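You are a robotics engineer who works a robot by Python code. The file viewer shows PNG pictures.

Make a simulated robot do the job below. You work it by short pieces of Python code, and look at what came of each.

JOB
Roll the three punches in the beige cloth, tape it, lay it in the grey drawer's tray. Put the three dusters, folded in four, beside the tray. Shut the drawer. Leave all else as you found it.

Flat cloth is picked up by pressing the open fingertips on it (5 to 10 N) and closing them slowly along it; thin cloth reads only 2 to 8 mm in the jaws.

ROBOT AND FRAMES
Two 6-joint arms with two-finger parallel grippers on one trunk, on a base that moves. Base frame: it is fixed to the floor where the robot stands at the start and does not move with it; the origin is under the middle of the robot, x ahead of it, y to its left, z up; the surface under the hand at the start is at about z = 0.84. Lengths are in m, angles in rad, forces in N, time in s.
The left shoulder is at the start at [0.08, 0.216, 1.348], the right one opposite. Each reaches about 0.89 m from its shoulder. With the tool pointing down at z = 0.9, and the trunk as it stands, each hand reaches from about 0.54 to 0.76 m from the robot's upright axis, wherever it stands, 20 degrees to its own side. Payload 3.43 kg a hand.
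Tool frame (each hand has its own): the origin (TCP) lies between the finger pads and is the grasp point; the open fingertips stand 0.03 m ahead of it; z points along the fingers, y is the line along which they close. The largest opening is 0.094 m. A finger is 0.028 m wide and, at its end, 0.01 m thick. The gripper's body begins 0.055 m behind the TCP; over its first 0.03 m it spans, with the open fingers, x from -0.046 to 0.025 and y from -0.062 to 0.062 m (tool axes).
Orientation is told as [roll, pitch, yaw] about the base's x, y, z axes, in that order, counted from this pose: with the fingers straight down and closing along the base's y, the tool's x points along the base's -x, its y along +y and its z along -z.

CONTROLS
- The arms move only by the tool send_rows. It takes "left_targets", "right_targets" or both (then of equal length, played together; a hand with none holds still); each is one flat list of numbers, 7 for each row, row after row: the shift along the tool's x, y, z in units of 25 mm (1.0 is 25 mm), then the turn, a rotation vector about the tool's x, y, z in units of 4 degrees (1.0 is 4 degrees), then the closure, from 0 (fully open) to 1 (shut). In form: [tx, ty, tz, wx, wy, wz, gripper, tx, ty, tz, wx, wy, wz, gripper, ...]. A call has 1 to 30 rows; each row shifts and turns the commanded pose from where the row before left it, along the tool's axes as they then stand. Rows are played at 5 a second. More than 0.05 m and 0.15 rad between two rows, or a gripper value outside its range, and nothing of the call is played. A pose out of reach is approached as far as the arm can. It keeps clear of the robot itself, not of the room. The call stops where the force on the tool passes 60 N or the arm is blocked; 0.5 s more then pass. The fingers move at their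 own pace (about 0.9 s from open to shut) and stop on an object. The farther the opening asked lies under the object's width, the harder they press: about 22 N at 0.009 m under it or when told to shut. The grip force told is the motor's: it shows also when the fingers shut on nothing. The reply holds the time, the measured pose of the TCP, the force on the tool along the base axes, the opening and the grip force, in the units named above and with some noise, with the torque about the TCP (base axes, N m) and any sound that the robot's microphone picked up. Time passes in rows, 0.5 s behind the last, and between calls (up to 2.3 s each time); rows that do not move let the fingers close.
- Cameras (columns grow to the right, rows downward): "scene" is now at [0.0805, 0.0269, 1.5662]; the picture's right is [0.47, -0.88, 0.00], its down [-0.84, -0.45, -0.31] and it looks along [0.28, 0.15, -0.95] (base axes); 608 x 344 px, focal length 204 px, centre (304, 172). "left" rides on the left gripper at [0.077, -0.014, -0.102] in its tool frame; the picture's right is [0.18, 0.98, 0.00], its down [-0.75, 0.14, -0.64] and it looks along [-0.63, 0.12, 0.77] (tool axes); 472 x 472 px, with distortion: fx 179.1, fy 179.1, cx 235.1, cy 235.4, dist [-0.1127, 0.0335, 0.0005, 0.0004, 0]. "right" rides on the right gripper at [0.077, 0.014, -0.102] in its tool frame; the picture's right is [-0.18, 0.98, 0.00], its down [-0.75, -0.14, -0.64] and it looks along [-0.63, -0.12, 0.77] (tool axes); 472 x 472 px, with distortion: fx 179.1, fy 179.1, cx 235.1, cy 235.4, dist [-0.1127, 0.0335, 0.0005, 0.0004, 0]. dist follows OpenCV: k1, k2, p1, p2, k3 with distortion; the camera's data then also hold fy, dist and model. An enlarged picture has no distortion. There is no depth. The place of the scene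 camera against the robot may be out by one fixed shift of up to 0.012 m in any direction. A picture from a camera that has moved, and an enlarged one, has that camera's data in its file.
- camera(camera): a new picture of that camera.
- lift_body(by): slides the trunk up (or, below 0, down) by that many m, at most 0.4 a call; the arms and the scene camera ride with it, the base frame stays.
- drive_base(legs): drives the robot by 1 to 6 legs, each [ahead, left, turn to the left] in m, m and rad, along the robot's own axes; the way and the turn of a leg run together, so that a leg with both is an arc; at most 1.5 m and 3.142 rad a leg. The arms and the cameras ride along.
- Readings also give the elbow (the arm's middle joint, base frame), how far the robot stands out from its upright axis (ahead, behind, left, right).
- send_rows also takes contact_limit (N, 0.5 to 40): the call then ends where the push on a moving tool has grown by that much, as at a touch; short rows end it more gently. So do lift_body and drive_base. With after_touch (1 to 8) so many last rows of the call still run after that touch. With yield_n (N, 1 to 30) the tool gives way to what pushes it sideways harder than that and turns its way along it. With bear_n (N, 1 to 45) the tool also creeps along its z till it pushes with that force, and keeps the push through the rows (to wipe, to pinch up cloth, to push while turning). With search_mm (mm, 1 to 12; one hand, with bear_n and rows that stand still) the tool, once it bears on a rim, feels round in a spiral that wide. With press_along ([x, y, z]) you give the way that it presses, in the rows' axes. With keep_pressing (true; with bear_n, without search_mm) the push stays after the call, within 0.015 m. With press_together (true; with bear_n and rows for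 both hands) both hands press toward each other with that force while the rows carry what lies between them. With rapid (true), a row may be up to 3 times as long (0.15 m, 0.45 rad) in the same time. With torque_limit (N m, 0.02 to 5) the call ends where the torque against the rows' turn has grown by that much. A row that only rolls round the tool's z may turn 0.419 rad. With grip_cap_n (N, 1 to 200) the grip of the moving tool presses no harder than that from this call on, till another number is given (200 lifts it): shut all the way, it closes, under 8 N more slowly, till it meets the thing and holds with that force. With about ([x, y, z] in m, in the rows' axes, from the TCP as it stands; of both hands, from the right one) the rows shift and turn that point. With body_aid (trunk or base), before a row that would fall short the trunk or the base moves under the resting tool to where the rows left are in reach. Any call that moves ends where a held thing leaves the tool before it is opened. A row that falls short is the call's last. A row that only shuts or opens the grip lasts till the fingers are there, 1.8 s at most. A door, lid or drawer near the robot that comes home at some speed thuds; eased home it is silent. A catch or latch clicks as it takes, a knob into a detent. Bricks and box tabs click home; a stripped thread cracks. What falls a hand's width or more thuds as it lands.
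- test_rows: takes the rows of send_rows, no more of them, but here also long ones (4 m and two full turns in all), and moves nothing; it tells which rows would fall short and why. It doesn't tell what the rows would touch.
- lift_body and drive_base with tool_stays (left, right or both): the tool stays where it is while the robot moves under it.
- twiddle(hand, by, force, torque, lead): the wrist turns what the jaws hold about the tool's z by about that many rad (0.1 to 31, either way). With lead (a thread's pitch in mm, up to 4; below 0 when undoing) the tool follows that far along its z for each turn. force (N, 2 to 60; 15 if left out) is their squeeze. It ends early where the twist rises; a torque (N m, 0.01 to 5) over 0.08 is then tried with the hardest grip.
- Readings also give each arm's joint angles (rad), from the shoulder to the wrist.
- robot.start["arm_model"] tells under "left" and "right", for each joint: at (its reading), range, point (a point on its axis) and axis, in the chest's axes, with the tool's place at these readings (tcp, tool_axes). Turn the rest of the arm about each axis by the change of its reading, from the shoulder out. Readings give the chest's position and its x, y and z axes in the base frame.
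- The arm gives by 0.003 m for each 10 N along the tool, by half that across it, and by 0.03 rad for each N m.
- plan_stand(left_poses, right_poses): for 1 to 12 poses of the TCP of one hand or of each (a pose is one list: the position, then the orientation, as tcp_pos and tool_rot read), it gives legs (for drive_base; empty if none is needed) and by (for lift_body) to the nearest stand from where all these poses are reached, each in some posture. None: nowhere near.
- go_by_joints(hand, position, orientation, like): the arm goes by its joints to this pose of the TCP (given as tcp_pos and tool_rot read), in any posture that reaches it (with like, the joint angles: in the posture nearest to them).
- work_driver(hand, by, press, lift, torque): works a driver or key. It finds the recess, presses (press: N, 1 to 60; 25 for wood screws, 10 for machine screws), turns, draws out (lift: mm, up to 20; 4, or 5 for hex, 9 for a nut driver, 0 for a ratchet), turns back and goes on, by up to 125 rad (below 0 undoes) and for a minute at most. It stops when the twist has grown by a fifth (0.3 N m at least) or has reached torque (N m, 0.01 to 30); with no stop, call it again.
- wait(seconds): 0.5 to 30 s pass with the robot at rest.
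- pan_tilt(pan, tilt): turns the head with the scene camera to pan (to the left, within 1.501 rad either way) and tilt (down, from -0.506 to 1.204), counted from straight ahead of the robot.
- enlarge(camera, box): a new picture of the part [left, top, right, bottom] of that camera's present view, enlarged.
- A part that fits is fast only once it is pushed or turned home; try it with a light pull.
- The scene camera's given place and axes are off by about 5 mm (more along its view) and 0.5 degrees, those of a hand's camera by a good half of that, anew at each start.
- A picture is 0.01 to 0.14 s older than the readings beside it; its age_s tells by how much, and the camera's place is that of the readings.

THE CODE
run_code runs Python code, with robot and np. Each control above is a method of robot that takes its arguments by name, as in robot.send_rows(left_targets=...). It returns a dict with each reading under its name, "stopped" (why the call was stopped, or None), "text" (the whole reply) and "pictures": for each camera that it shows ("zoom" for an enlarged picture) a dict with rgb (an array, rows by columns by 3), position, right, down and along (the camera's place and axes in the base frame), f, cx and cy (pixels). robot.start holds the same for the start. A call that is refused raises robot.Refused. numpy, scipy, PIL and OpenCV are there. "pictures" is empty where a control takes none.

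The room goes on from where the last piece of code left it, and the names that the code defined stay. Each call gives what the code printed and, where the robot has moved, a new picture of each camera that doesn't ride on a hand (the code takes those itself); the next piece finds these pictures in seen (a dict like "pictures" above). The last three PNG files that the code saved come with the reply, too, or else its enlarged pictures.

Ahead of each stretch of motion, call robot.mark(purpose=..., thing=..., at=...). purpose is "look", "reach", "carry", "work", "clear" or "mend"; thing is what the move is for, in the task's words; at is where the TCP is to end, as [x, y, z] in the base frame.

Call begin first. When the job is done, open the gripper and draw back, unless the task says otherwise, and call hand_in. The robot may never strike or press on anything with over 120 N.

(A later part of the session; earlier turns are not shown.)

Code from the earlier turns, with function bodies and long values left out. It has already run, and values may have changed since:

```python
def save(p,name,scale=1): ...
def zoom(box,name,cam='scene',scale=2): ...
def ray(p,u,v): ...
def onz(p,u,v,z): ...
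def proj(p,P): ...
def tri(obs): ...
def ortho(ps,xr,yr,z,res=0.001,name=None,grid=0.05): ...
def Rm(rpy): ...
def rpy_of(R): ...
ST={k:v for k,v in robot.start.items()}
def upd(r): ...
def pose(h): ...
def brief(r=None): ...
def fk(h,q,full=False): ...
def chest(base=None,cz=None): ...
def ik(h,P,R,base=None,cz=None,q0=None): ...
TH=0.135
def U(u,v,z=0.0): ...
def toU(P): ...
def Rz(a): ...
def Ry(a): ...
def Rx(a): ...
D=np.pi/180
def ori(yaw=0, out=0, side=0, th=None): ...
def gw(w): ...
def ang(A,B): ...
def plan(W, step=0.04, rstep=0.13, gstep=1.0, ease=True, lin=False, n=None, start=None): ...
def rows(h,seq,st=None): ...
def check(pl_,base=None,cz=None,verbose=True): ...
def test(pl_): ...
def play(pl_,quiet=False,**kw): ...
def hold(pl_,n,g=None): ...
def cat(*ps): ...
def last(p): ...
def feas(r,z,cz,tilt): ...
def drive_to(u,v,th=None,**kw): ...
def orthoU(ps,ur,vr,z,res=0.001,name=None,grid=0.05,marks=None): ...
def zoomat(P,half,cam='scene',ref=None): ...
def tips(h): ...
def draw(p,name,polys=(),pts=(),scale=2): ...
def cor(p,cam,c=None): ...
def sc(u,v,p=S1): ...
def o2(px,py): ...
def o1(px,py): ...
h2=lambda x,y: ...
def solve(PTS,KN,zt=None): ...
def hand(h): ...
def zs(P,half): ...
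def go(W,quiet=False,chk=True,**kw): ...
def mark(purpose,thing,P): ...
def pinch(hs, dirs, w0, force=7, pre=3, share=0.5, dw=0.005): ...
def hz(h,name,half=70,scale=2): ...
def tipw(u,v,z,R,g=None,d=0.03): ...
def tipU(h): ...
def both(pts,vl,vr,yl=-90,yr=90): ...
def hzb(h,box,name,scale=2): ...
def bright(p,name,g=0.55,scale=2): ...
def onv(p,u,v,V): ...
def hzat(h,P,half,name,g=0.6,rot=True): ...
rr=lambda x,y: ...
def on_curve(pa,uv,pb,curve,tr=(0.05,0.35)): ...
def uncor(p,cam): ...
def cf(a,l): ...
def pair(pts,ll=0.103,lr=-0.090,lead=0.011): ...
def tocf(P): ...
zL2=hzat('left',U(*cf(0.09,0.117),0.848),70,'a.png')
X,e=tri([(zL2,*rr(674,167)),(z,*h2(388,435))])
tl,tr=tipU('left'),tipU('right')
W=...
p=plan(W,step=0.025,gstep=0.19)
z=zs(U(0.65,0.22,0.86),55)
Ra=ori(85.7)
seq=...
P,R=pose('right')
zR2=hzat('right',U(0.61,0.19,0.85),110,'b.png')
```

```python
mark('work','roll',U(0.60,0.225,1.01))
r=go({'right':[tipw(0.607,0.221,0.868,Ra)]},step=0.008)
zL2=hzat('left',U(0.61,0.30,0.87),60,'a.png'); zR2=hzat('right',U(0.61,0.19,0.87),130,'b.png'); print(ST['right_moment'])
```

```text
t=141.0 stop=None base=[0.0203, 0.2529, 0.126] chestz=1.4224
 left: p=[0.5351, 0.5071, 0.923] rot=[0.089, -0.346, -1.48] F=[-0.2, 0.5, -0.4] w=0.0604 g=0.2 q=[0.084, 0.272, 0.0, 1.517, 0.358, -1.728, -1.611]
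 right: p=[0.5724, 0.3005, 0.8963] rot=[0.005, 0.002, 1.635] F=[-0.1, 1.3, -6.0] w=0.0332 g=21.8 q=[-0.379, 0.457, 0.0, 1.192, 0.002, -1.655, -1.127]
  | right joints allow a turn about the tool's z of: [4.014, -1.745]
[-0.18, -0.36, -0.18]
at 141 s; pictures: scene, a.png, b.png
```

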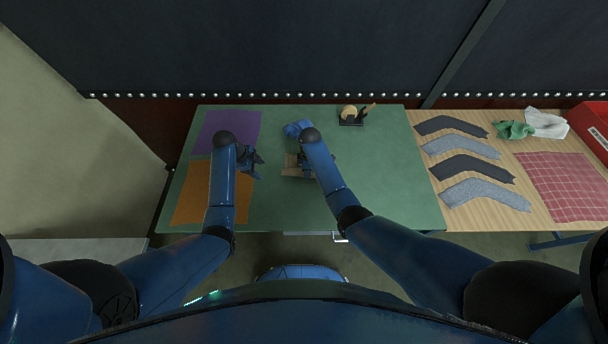

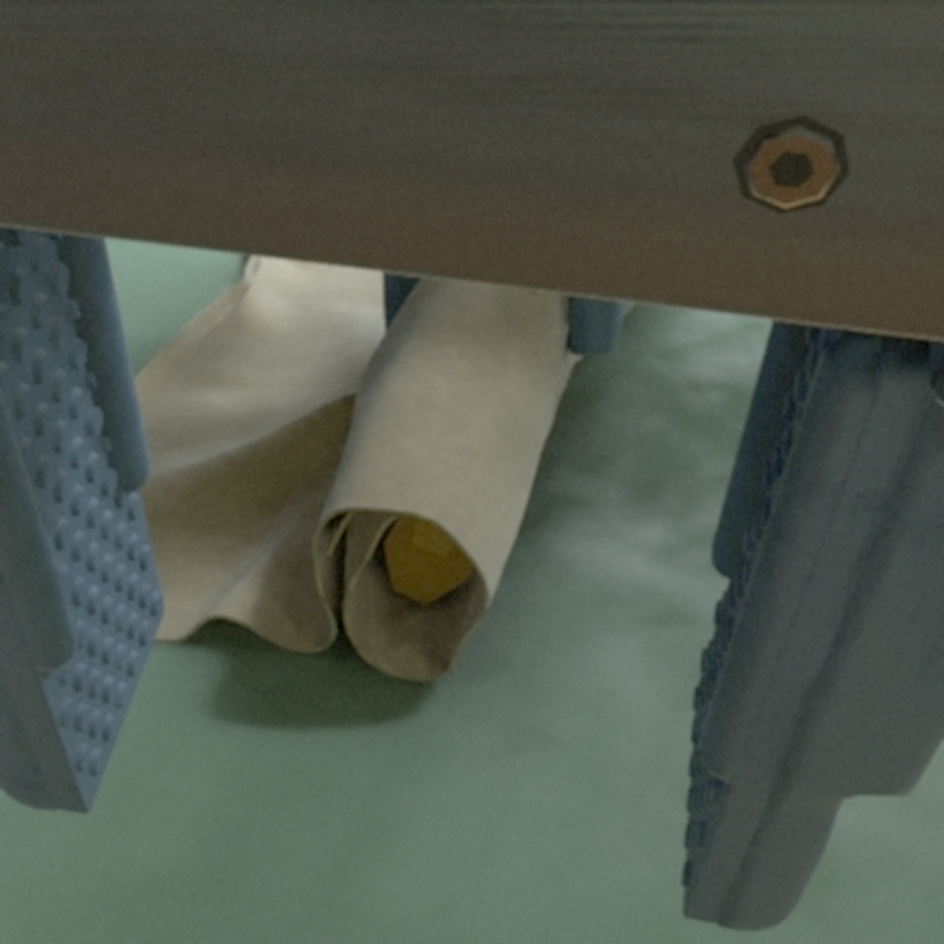

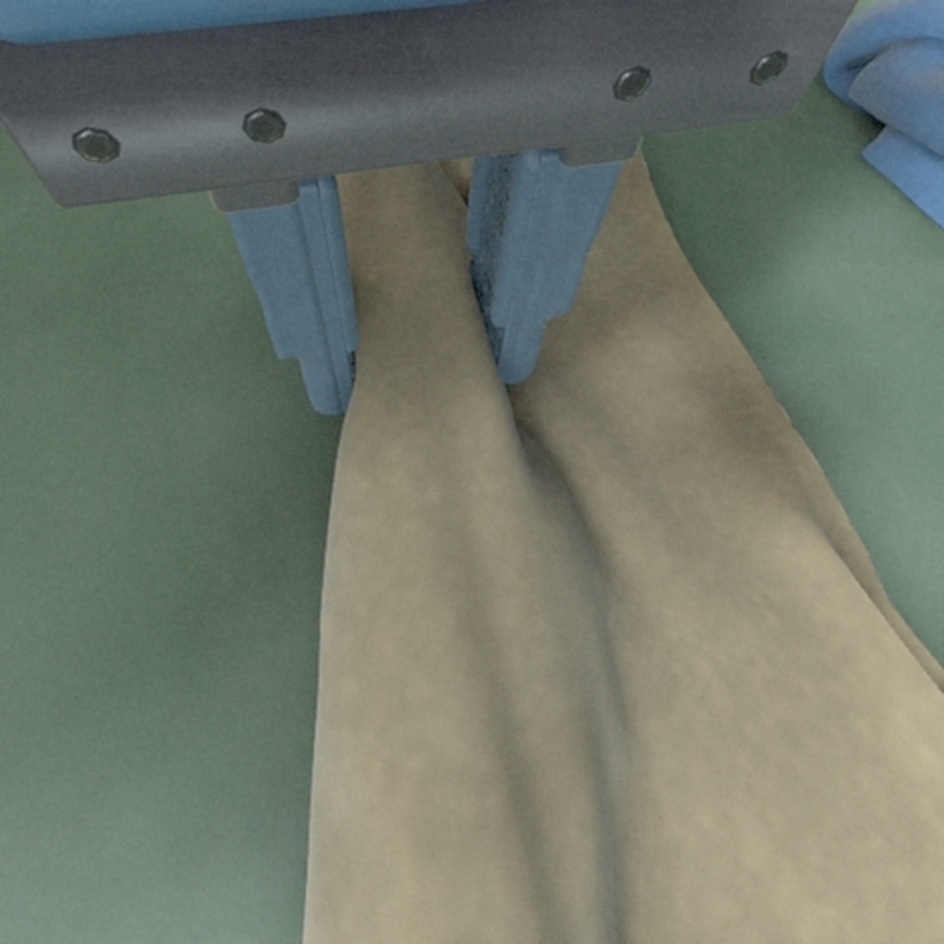

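```python
W={'right':[tipw(0.603,0.222,0.889,Ra)],'left':[tipw(0.605,0.42,0.893,ori(-94,0,-45),gw(0.07))]}
r=go(W,step=0.008,rstep=0.1)
zL2=hzat('left',U(0.605,0.29,0.885),50,'a.png'); zR2=hzat('right',U(0.61,0.17,0.88),150,'b.png'); print(ST['right_moment'])
```

```text
t=142.7 stop=None base=[0.0203, 0.2529, 0.126] chestz=1.4225
 left: p=[0.5408, 0.5193, 0.9141] rot=[0.066, -0.78, -1.527] F=[-0.2, 2.4, -2.0] w=0.0696 g=0.1 q=[0.257, 0.382, 0.0, 1.18, 0.764, -1.738, -1.824]
 right: p=[0.5675, 0.3013, 0.9204] rot=[0.003, 0.0, 1.63] F=[0.4, -1.5, -7.0] w=0.0328 g=21.5 q=[-0.386, 0.442, 0.0, 1.293, 0.002, -1.737, -1.115]
  | left joints allow a turn about the tool's z of: [1.047, -4.712]
  | right joints allow a turn about the tool's z of: [4.014, -1.745]
[0.19, -0.16, -0.22]
at 143 s; pictures: scene, a.png, b.png
```

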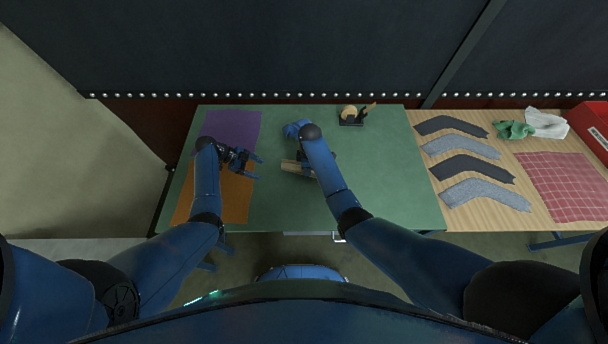

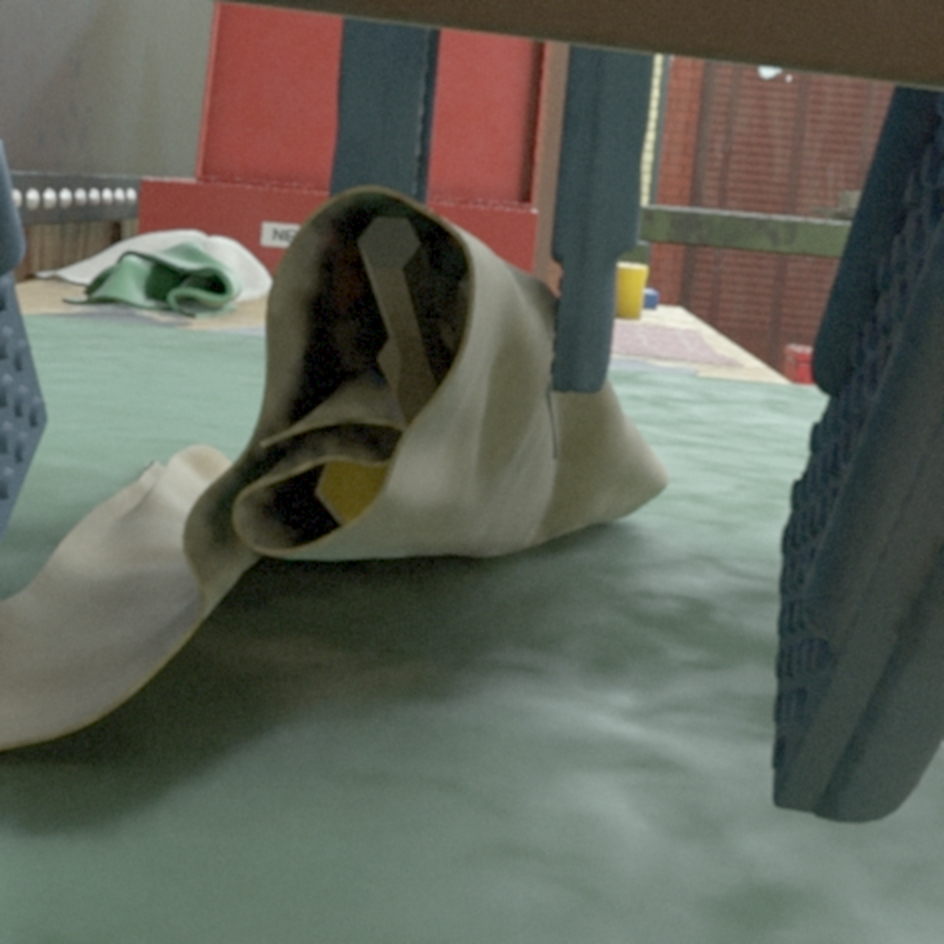

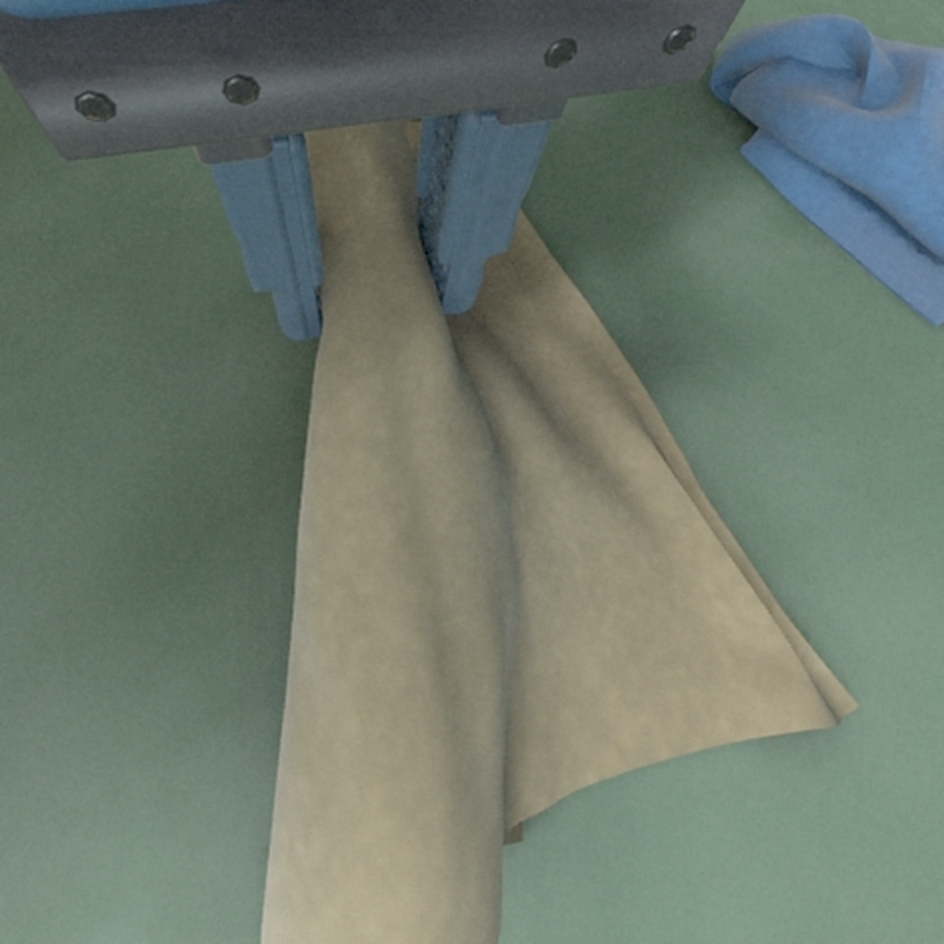

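```python
pR=hand('right'); q=dict(pR); q['rgb']=np.rot90(np.asarray(pR['rgb']),2); bright(q,'b.png',0.6)
z=zs(U(0.62,0.22,0.87),50); bright(z,'c.png',0.7)
for nm,a,V in(('pin',(388,243),0.30),('brass',(355,490),0.31),('bottom mid',(480,556),0.22),('right end',(665,480),0.11),('near tip',(580,390),0.236)):
    print(nm,onv(zL2,*rr(*a),V).round(4))
```

```text
pin [0.6177 0.3    0.9192]
brass [0.6189 0.31   0.8804]
bottom mid [0.5996 0.22   0.8519]
right end [0.552  0.11   0.8538]
near tip [0.5824 0.236  0.8909]
at 143 s; pictures: b.png, c.png
```

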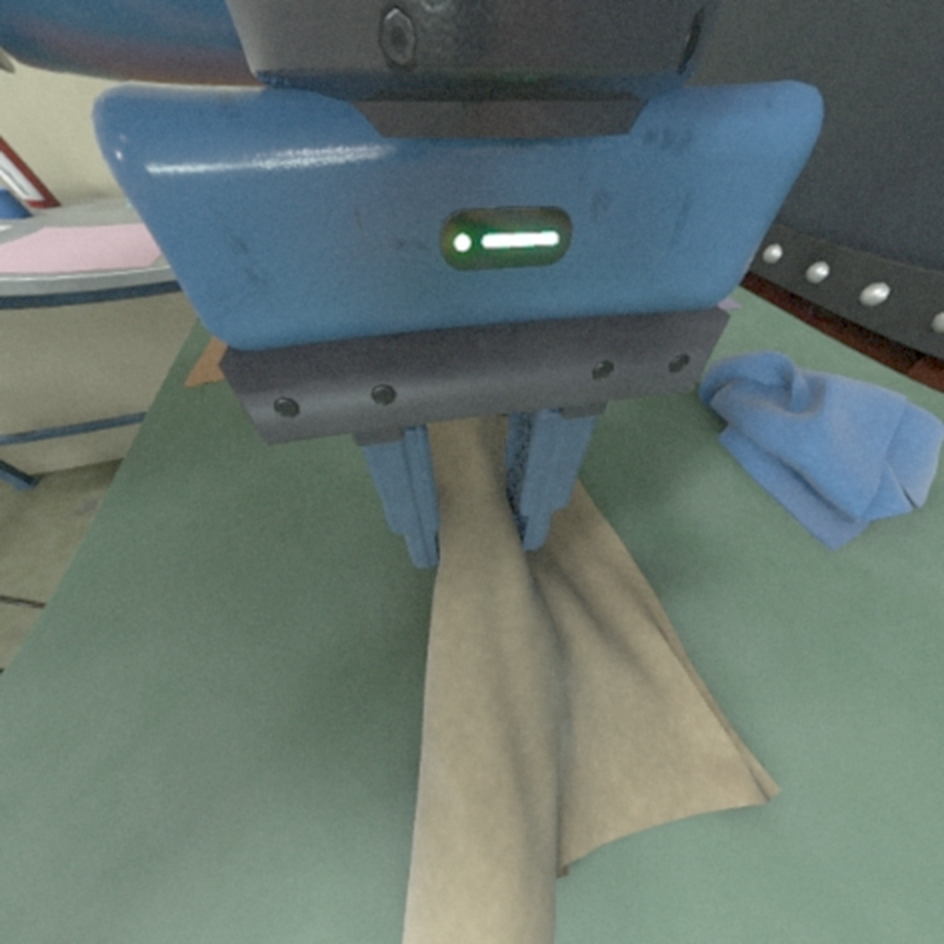

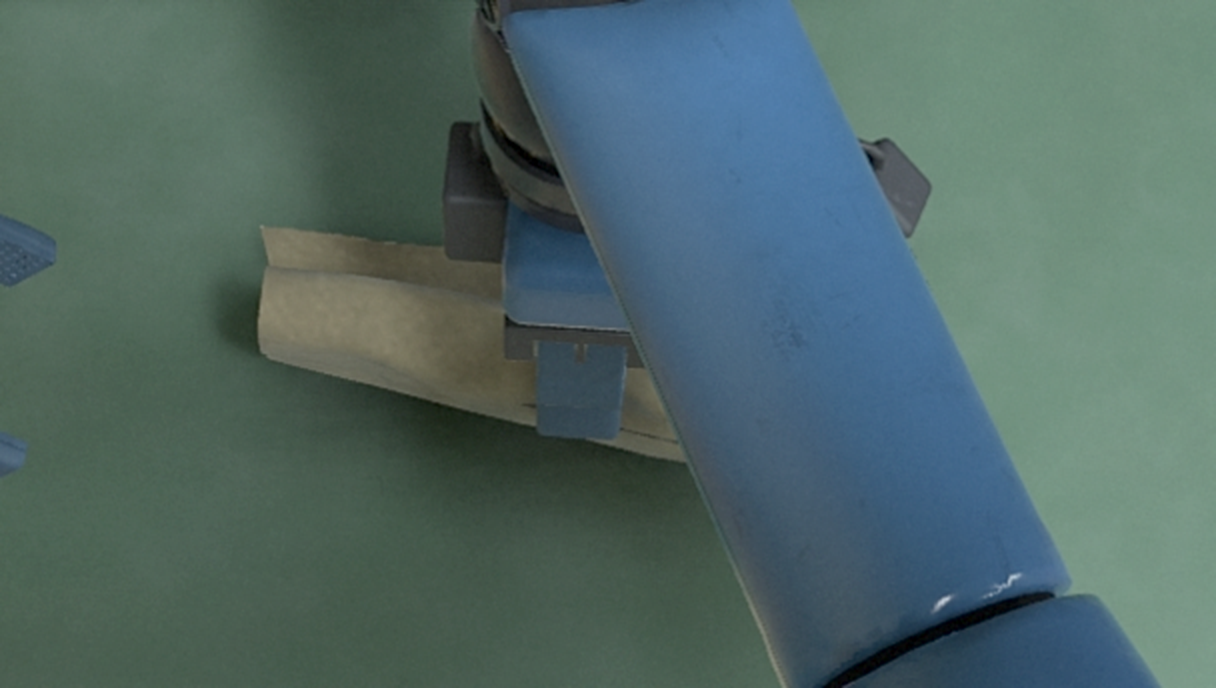

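```python
Rb=ori(-97,0,-37)
W={'left':[tipw(0.617,0.375,0.925,ori(-96,0,-40),gw(0.07)),tipw(0.618,0.318,0.912,Rb,None),tipw(0.615,0.284,0.869,Rb,None)]}
p=plan(W,step=0.02); check(p); t_=test(p)
if 'every row' in t_['text']:
    mark('reach','roll',W['left'][-1][0])
    r=play(p)
    zL2=hzat('left',U(0.615,0.29,0.885),130,'a.png')
```

```text
left 10 rows; worst 0.0 qmin [-0.07  0.36  0.    1.2   0.64 -1.77 -1.79] qmax [ 0.25  0.38  0.    1.34  0.76 -1.52 -1.61] elbow zmin 1.096
every row is in reach
t=145.2 stop=None base=[0.0203, 0.2529, 0.126] chestz=1.4225
 left: p=[0.5679, 0.3819, 0.8928] rot=[0.093, -0.648, -1.592] F=[-0.7, 2.6, -2.6] w=0.0696 g=0.1 q=[-0.075, 0.37, 0.0, 1.187, 0.651, -1.511, -1.641]
 right: p=[0.5675, 0.3012, 0.9205] rot=[0.003, 0.0, 1.63] F=[0.4, -1.5, -6.8] w=0.0328 g=21.6 q=[-0.384, 0.442, 0.0, 1.292, 0.002, -1.737, -1.115]
  | left joints allow a turn about the tool's z of: [1.222, -4.538]
at 145 s; pictures: scene, a.png
```

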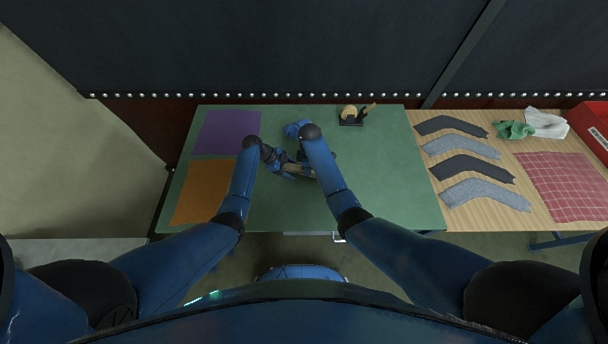

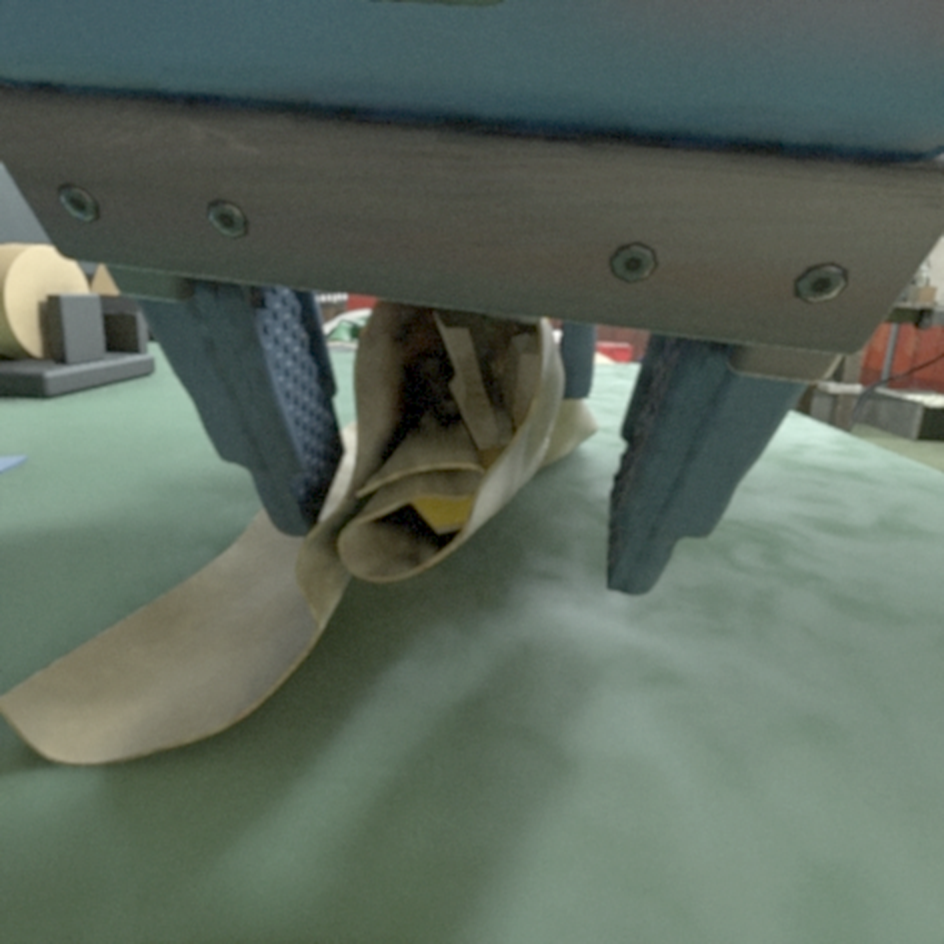

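```python
seq=[tipw(0.615+d,0.284,0.868,Rb,gw(w)) for w,d in((0.058,0.001),(0.046,0.002),(0.034,0.003),(0.024,0.003),(0.0,0.003),(0.0,0.003))]
r=play({'left':seq})
zL2=hzat('left',U(0.615,0.29,0.885),110,'a.png')
```

```text
t=147.3 stop=None base=[0.0203, 0.2529, 0.126] chestz=1.4224
 left: p=[0.5713, 0.3827, 0.8914] rot=[0.08, -0.632, -1.588] F=[-8.0, 3.7, -1.4] w=0.02 g=20.9 q=[-0.079, 0.386, 0.0, 1.164, 0.635, -1.513, -1.639]
 right: p=[0.5685, 0.3011, 0.9206] rot=[-0.004, 0.0, 1.63] F=[1.5, -2.2, -8.4] w=0.0328 g=21.5 q=[-0.386, 0.442, 0.0, 1.293, -0.002, -1.733, -1.115]
  | left joints allow a turn about the tool's z of: [1.222, -4.538]
at 147 s; pictures: scene, a.png
```

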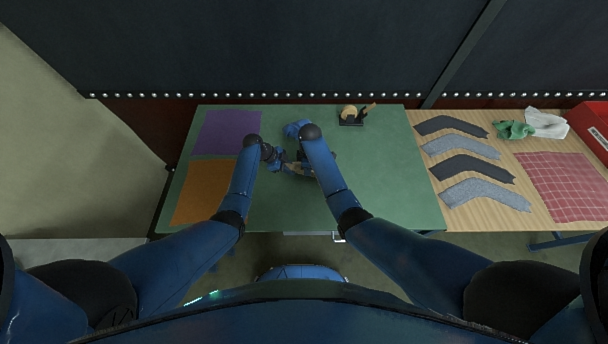

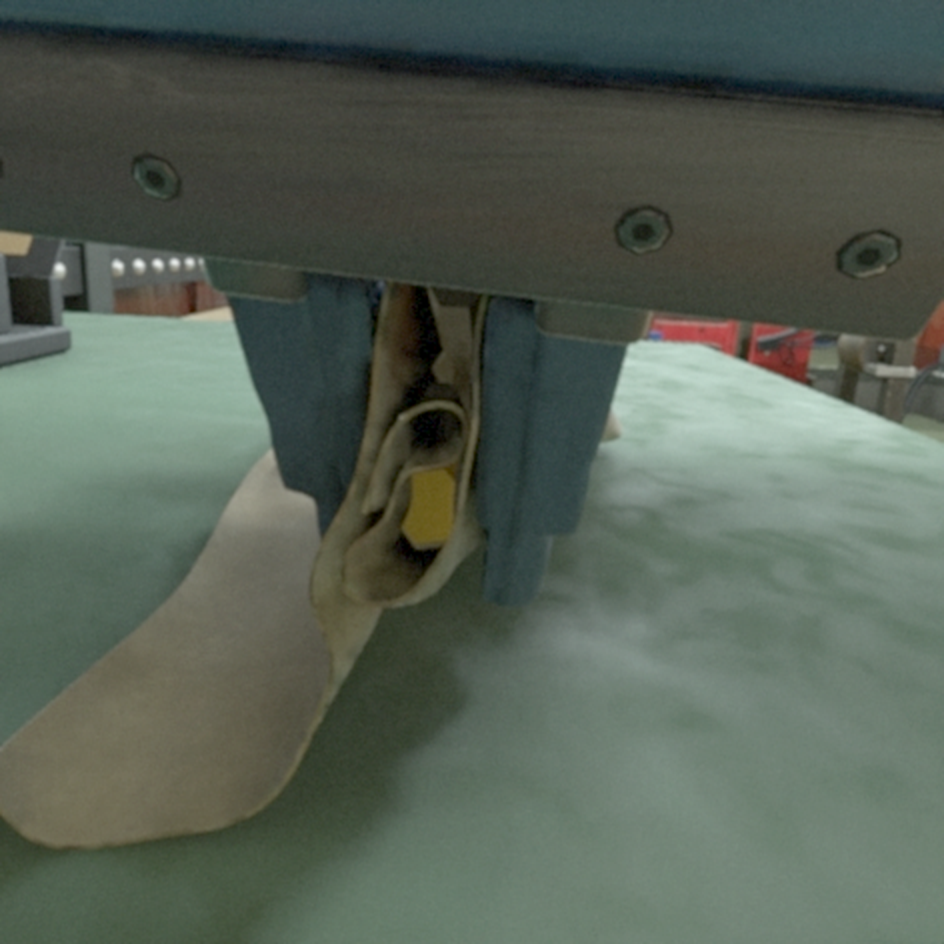

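```python
r=go({'left':[(pose('left')[0]+U(-0.002,0),pose('left')[1],None)]},n=1,quiet=True)
B0=U(0.607,0.24,0.885); H0={h:pose(h) for h in('left','right')}
def rigid(u,v,z,side=0,out=0,yaw=0):
    Q=Rz(TH)@Ry(-out*D)@Rz(yaw*D)@Rx(side*D)@Rz(TH).T
    return {h:(U(u,v,z)+Q@(H0[h][0]-B0),Q@H0[h][1],None) for h in H0}
def rpath(L):
    o=[rigid(*a) for a in L]; return {h:[a[h] for a in o] for h in H0}
W=rpath([(0.60,0.24,0.90,-9,2,2),(0.56,0.24,0.945,-11,10,5),(0.50,0.24,0.992,-11,20,7)])
p=plan(W,step=0.014,rstep=0.05); res=check(p); t_=test(p)
if 'every row' in t_['text']:
    mark('work','roll',W['right'][-1][0])
    r=play(p)
    zL2=hzat('left',pose('left')[0]+np.array([0,0,-0.05]),150,'a.png'); pR=hand('right'); q=dict(pR); q['rgb']=np.rot90(np.asarray(pR['rgb']),2); bright(q,'b.png',0.6)
    z=zs(U(0.52,0.22,0.93),60); bright(z,'c.png',0.7)
```

```text
left 15 rows; worst 0.0 qmin [-0.06 -0.13  0.    1.19  0.66 -1.51 -1.7 ] qmax [-0.02  0.36  0.    1.99  0.82 -1.42 -1.63] elbow zmin 1.058
right 15 rows; worst 0.0 qmin [-0.71  0.12  0.    1.29 -0.42 -1.97 -1.11] qmax [-0.41  0.45  0.    2.04 -0.03 -1.74 -1.09] elbow zmin 1.068
every row is in reach
t=151.3 stop=None base=[0.0202, 0.2529, 0.126] chestz=1.4225
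 left: p=[0.4565, 0.3671, 0.9874] rot=[0.606, -0.74, -1.838] F=[-0.4, 4.5, -3.3] w=0.0184 g=17.8 q=[-0.035, -0.129, 0.0, 1.984, 0.815, -1.417, -1.632]
 right: p=[0.4493, 0.2915, 1.0273] rot=[-0.37, 0.19, 1.677] F=[3.8, -0.1, -9.3] w=0.0328 g=20.7 q=[-0.7, 0.122, 0.0, 2.046, -0.415, -1.969, -1.086]
  | left joints allow a turn about the tool's z of: [1.222, -4.538]
  | right joints allow a turn about the tool's z of: [4.014, -1.92]
at 151 s; pictures: scene, a.png, b.png, c.png
```

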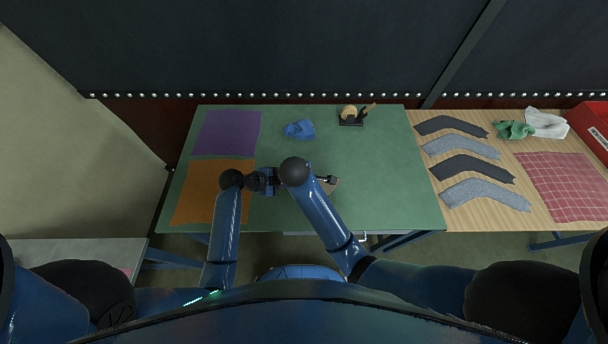

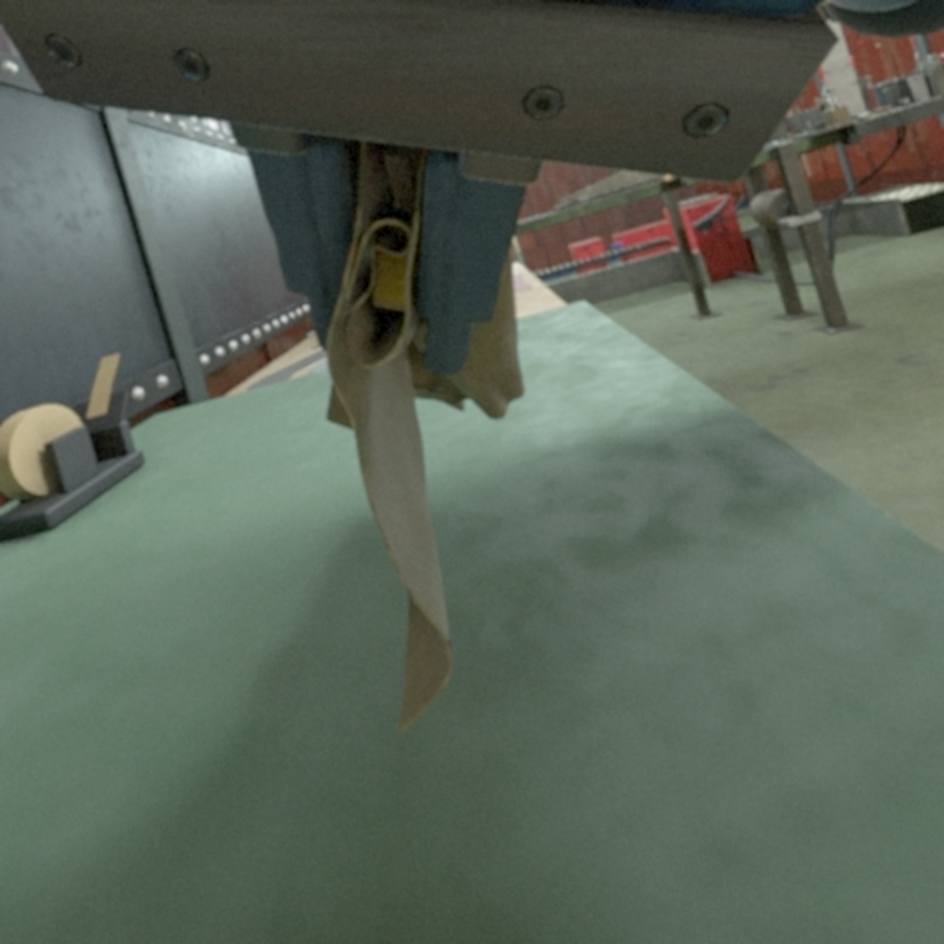

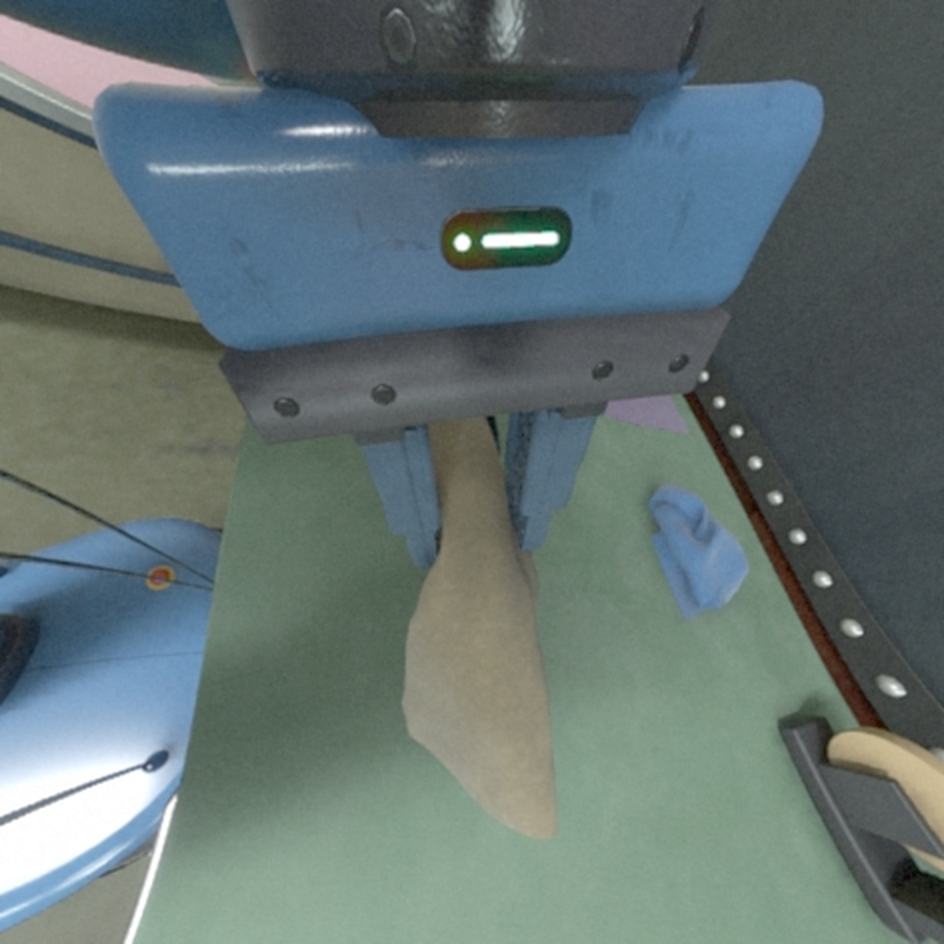

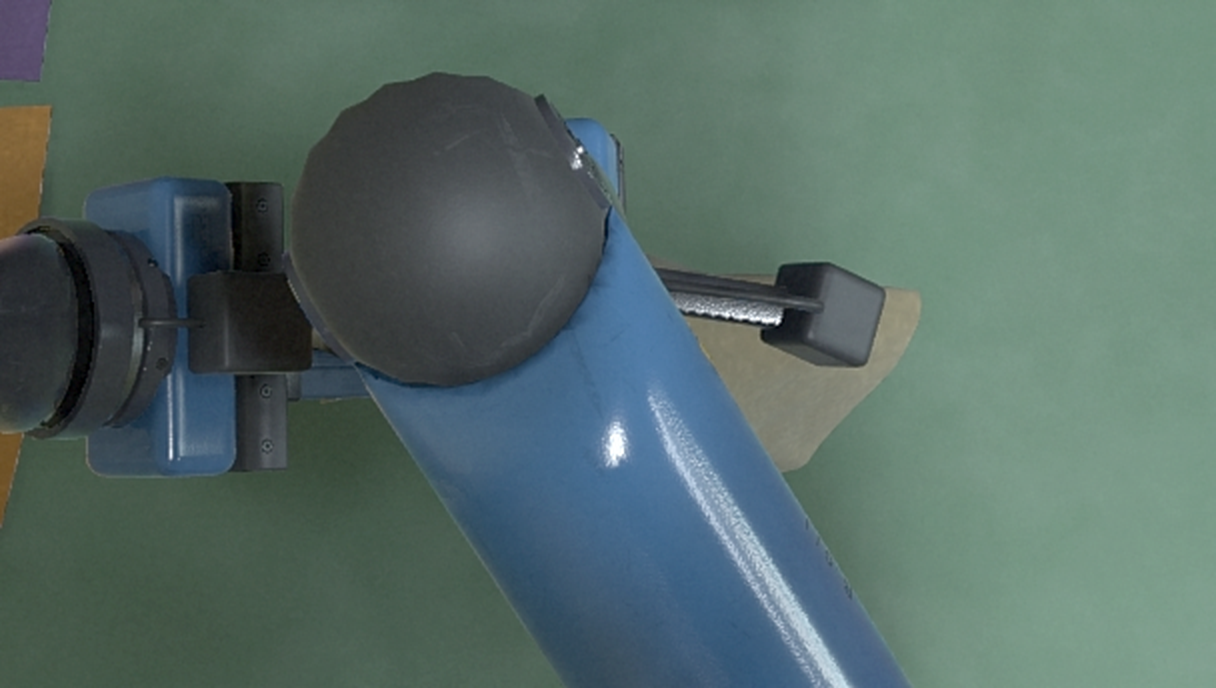

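```python
for nm,a,V in(('left corner',(402,730),0.31),('left corner',(402,730),0.33),('left bend',(450,670),0.32),('r corner',(330,420),0.11),('r2',(462,408),0.11),('r3',(498,417),0.11),('r4',(522,392),0.11),('brass',(390,275),0.305),('tube bottom',(380,365),0.33)):
    print(nm,onv(zL2,*rr(*a),V).round(4))
print(tipU('left'),tipU('right'))
zq=hzat('left',U(0.5,0.12,0.92),50,'a.png')
```

```text
left corner [0.5331 0.31   0.8781]
left corner [0.524  0.33   0.8971]
left bend [0.5143 0.32   0.8988]
r corner [0.6098 0.11   0.8939]
r2 [0.525  0.11   0.8809]
r3 [0.5053 0.11   0.8703]
r4 [0.4868 0.11   0.8816]
brass [0.5047 0.305  0.9819]
tube bottom [0.5067 0.33   0.9671]
[0.51097009 0.28033075 0.96919085] [0.49513692 0.2227838  0.99983352]
at 151 s; pictures: a.png
```

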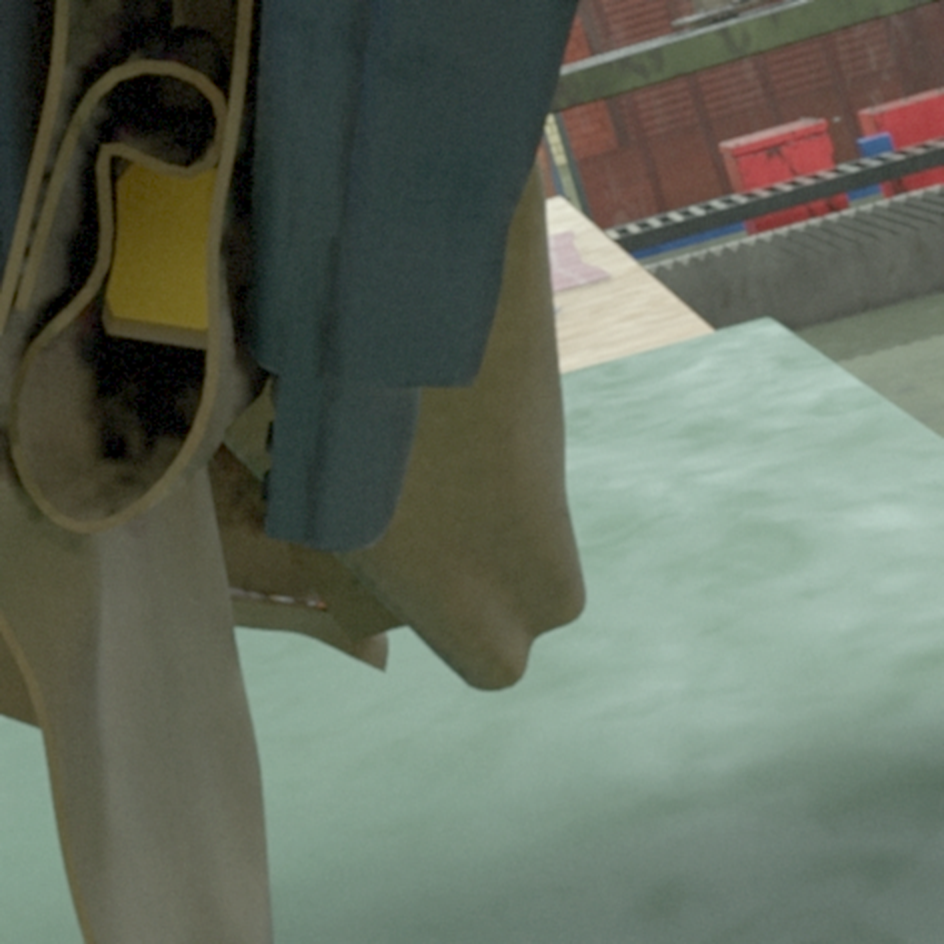

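```python
W=rpath([(0.52,0.24,0.958,-12,16,7),(0.565,0.24,0.935,-12,10,7),(0.612,0.24,0.912,-12,4,7),(0.640,0.24,0.888,-11,0,7)])
p=plan(W,step=0.014,rstep=0.05); res=check(p); t_=test(p)
if 'every row' in t_['text']:
    mark('work','roll',W['right'][-1][0])
    r=play(p); print(tipU('left'),tipU('right'))
    zL2=hzat('left',pose('left')[0]+np.array([0,0,-0.02]),150,'a.png'); pR=hand('right'); q=dict(pR); q['rgb']=np.rot90(np.asarray(pR['rgb']),2); bright(q,'b.png',0.6)
    z=zs(U(0.60,0.22,0.86),55); bright(z,'c.png',0.7)
```

```text
left 15 rows; worst 0.0 qmin [-0.02 -0.13  0.    1.    0.82 -1.42 -1.71] qmax [-0.01  0.42  0.    1.96  0.85 -1.37 -1.65] elbow zmin 1.058
right 15 rows; worst 0.0 qmin [-0.7   0.13  0.    1.04 -0.41 -1.96 -1.2 ] qmax [-0.45  0.6   0.    2.01 -0.19 -1.7  -1.08] elbow zmin 1.068
every row is in reach
t=154.9 stop=None base=[0.0203, 0.2529, 0.126] chestz=1.4224
 left: p=[0.5956, 0.3872, 0.8828] rot=[0.129, -0.825, -1.494] F=[-2.2, 3.1, 0.9] w=0.0188 g=17.9 q=[-0.017, 0.424, 0.0, 0.991, 0.846, -1.363, -1.714]
 right: p=[0.6011, 0.3126, 0.9255] rot=[-0.019, 0.197, 1.754] F=[0.1, 1.4, -8.7] w=0.0328 g=21.3 q=[-0.445, 0.592, 0.0, 1.047, -0.19, -1.693, -1.199]
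  | left joints allow a turn about the tool's z of: [1.222, -4.712]
  | right joints allow a turn about the tool's z of: [4.189, -1.745]
[0.64487572 0.28147418 0.86261243] [0.63855591 0.22301702 0.89608556]
at 155 s; pictures: scene, a.png, b.png, c.png
```

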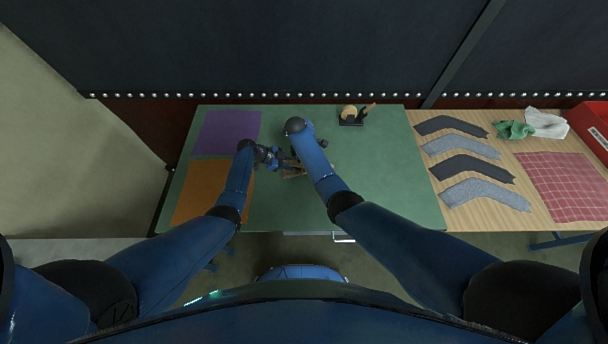

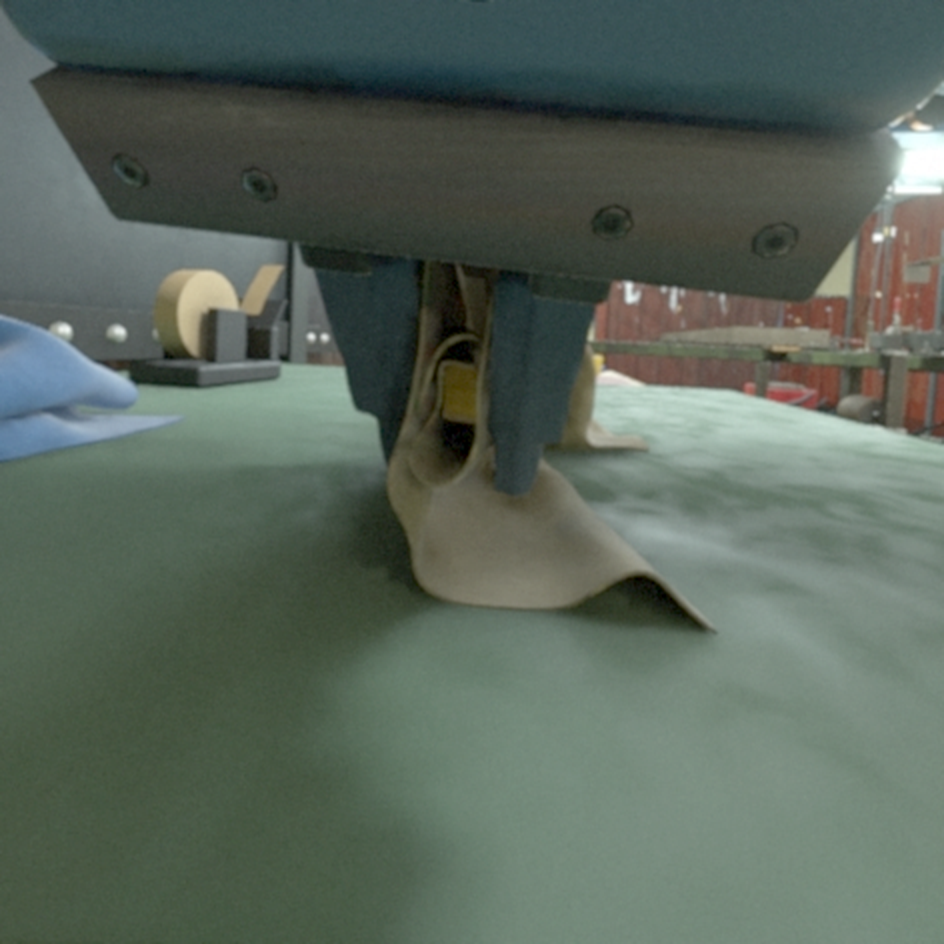

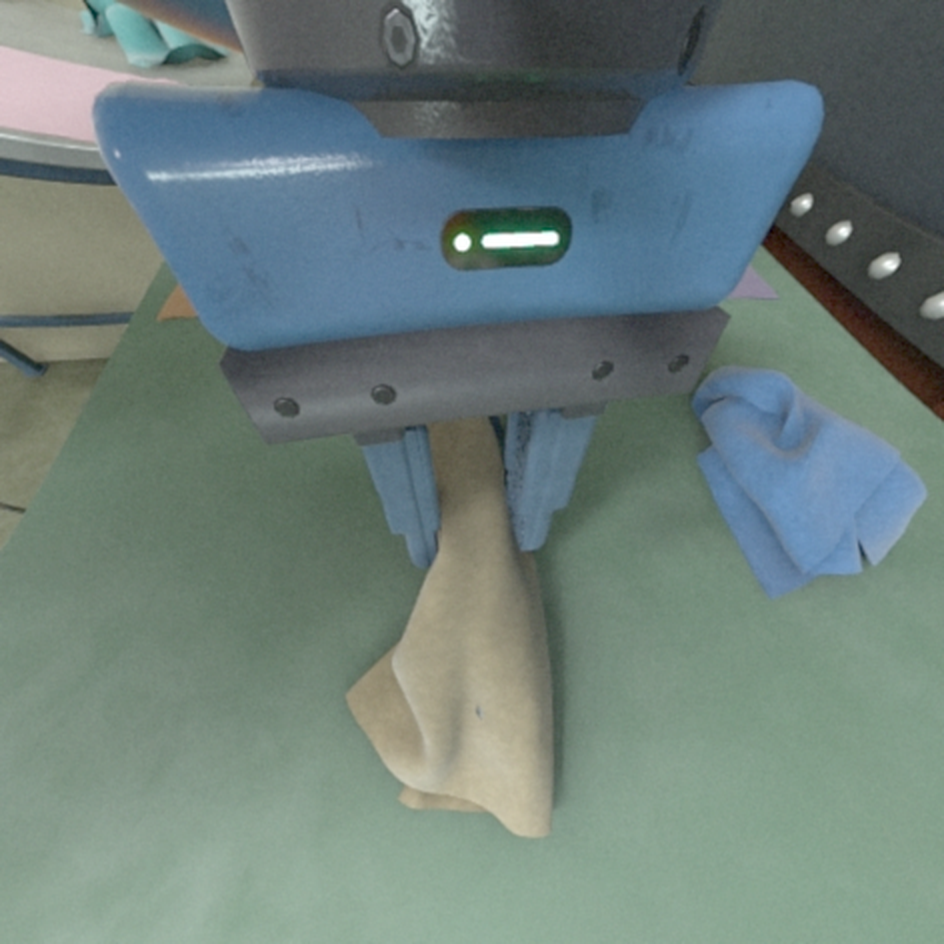

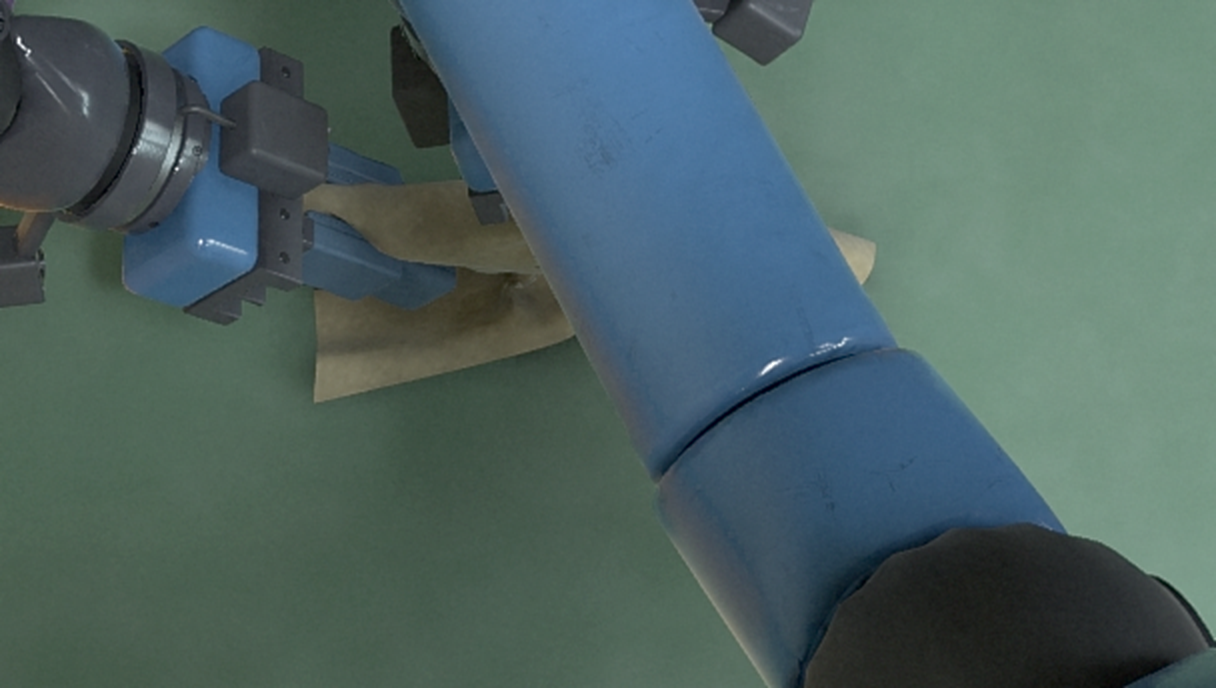

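```python
import inspect
brief()
print(tipU('left'), tipU('right'))
pz=zs(U(0.63,0.24,0.86),45)
pl=hand('left'); pr=hand('right')
bright(pl,'l.png',1.3); bright(pr,'r.png',1.3)
```

```text
t=154.9 stop=None base=[0.0203, 0.2529, 0.126] chestz=1.4224
 left: p=[0.5956, 0.3872, 0.8828] rot=[0.129, -0.825, -1.494] F=[-2.2, 3.1, 0.9] w=0.0188 g=17.9 q=[-0.017, 0.424, 0.0, 0.991, 0.846, -1.363, -1.714]
 right: p=[0.6011, 0.3126, 0.9255] rot=[-0.019, 0.197, 1.754] F=[0.1, 1.4, -8.7] w=0.0328 g=21.3 q=[-0.445, 0.592, 0.0, 1.047, -0.19, -1.693, -1.199]
[0.64487572 0.28147418 0.86261243] [0.63855591 0.22301702 0.89608556]
<lambda> (x, y)
at 155 s; pictures: l.png, r.png
```

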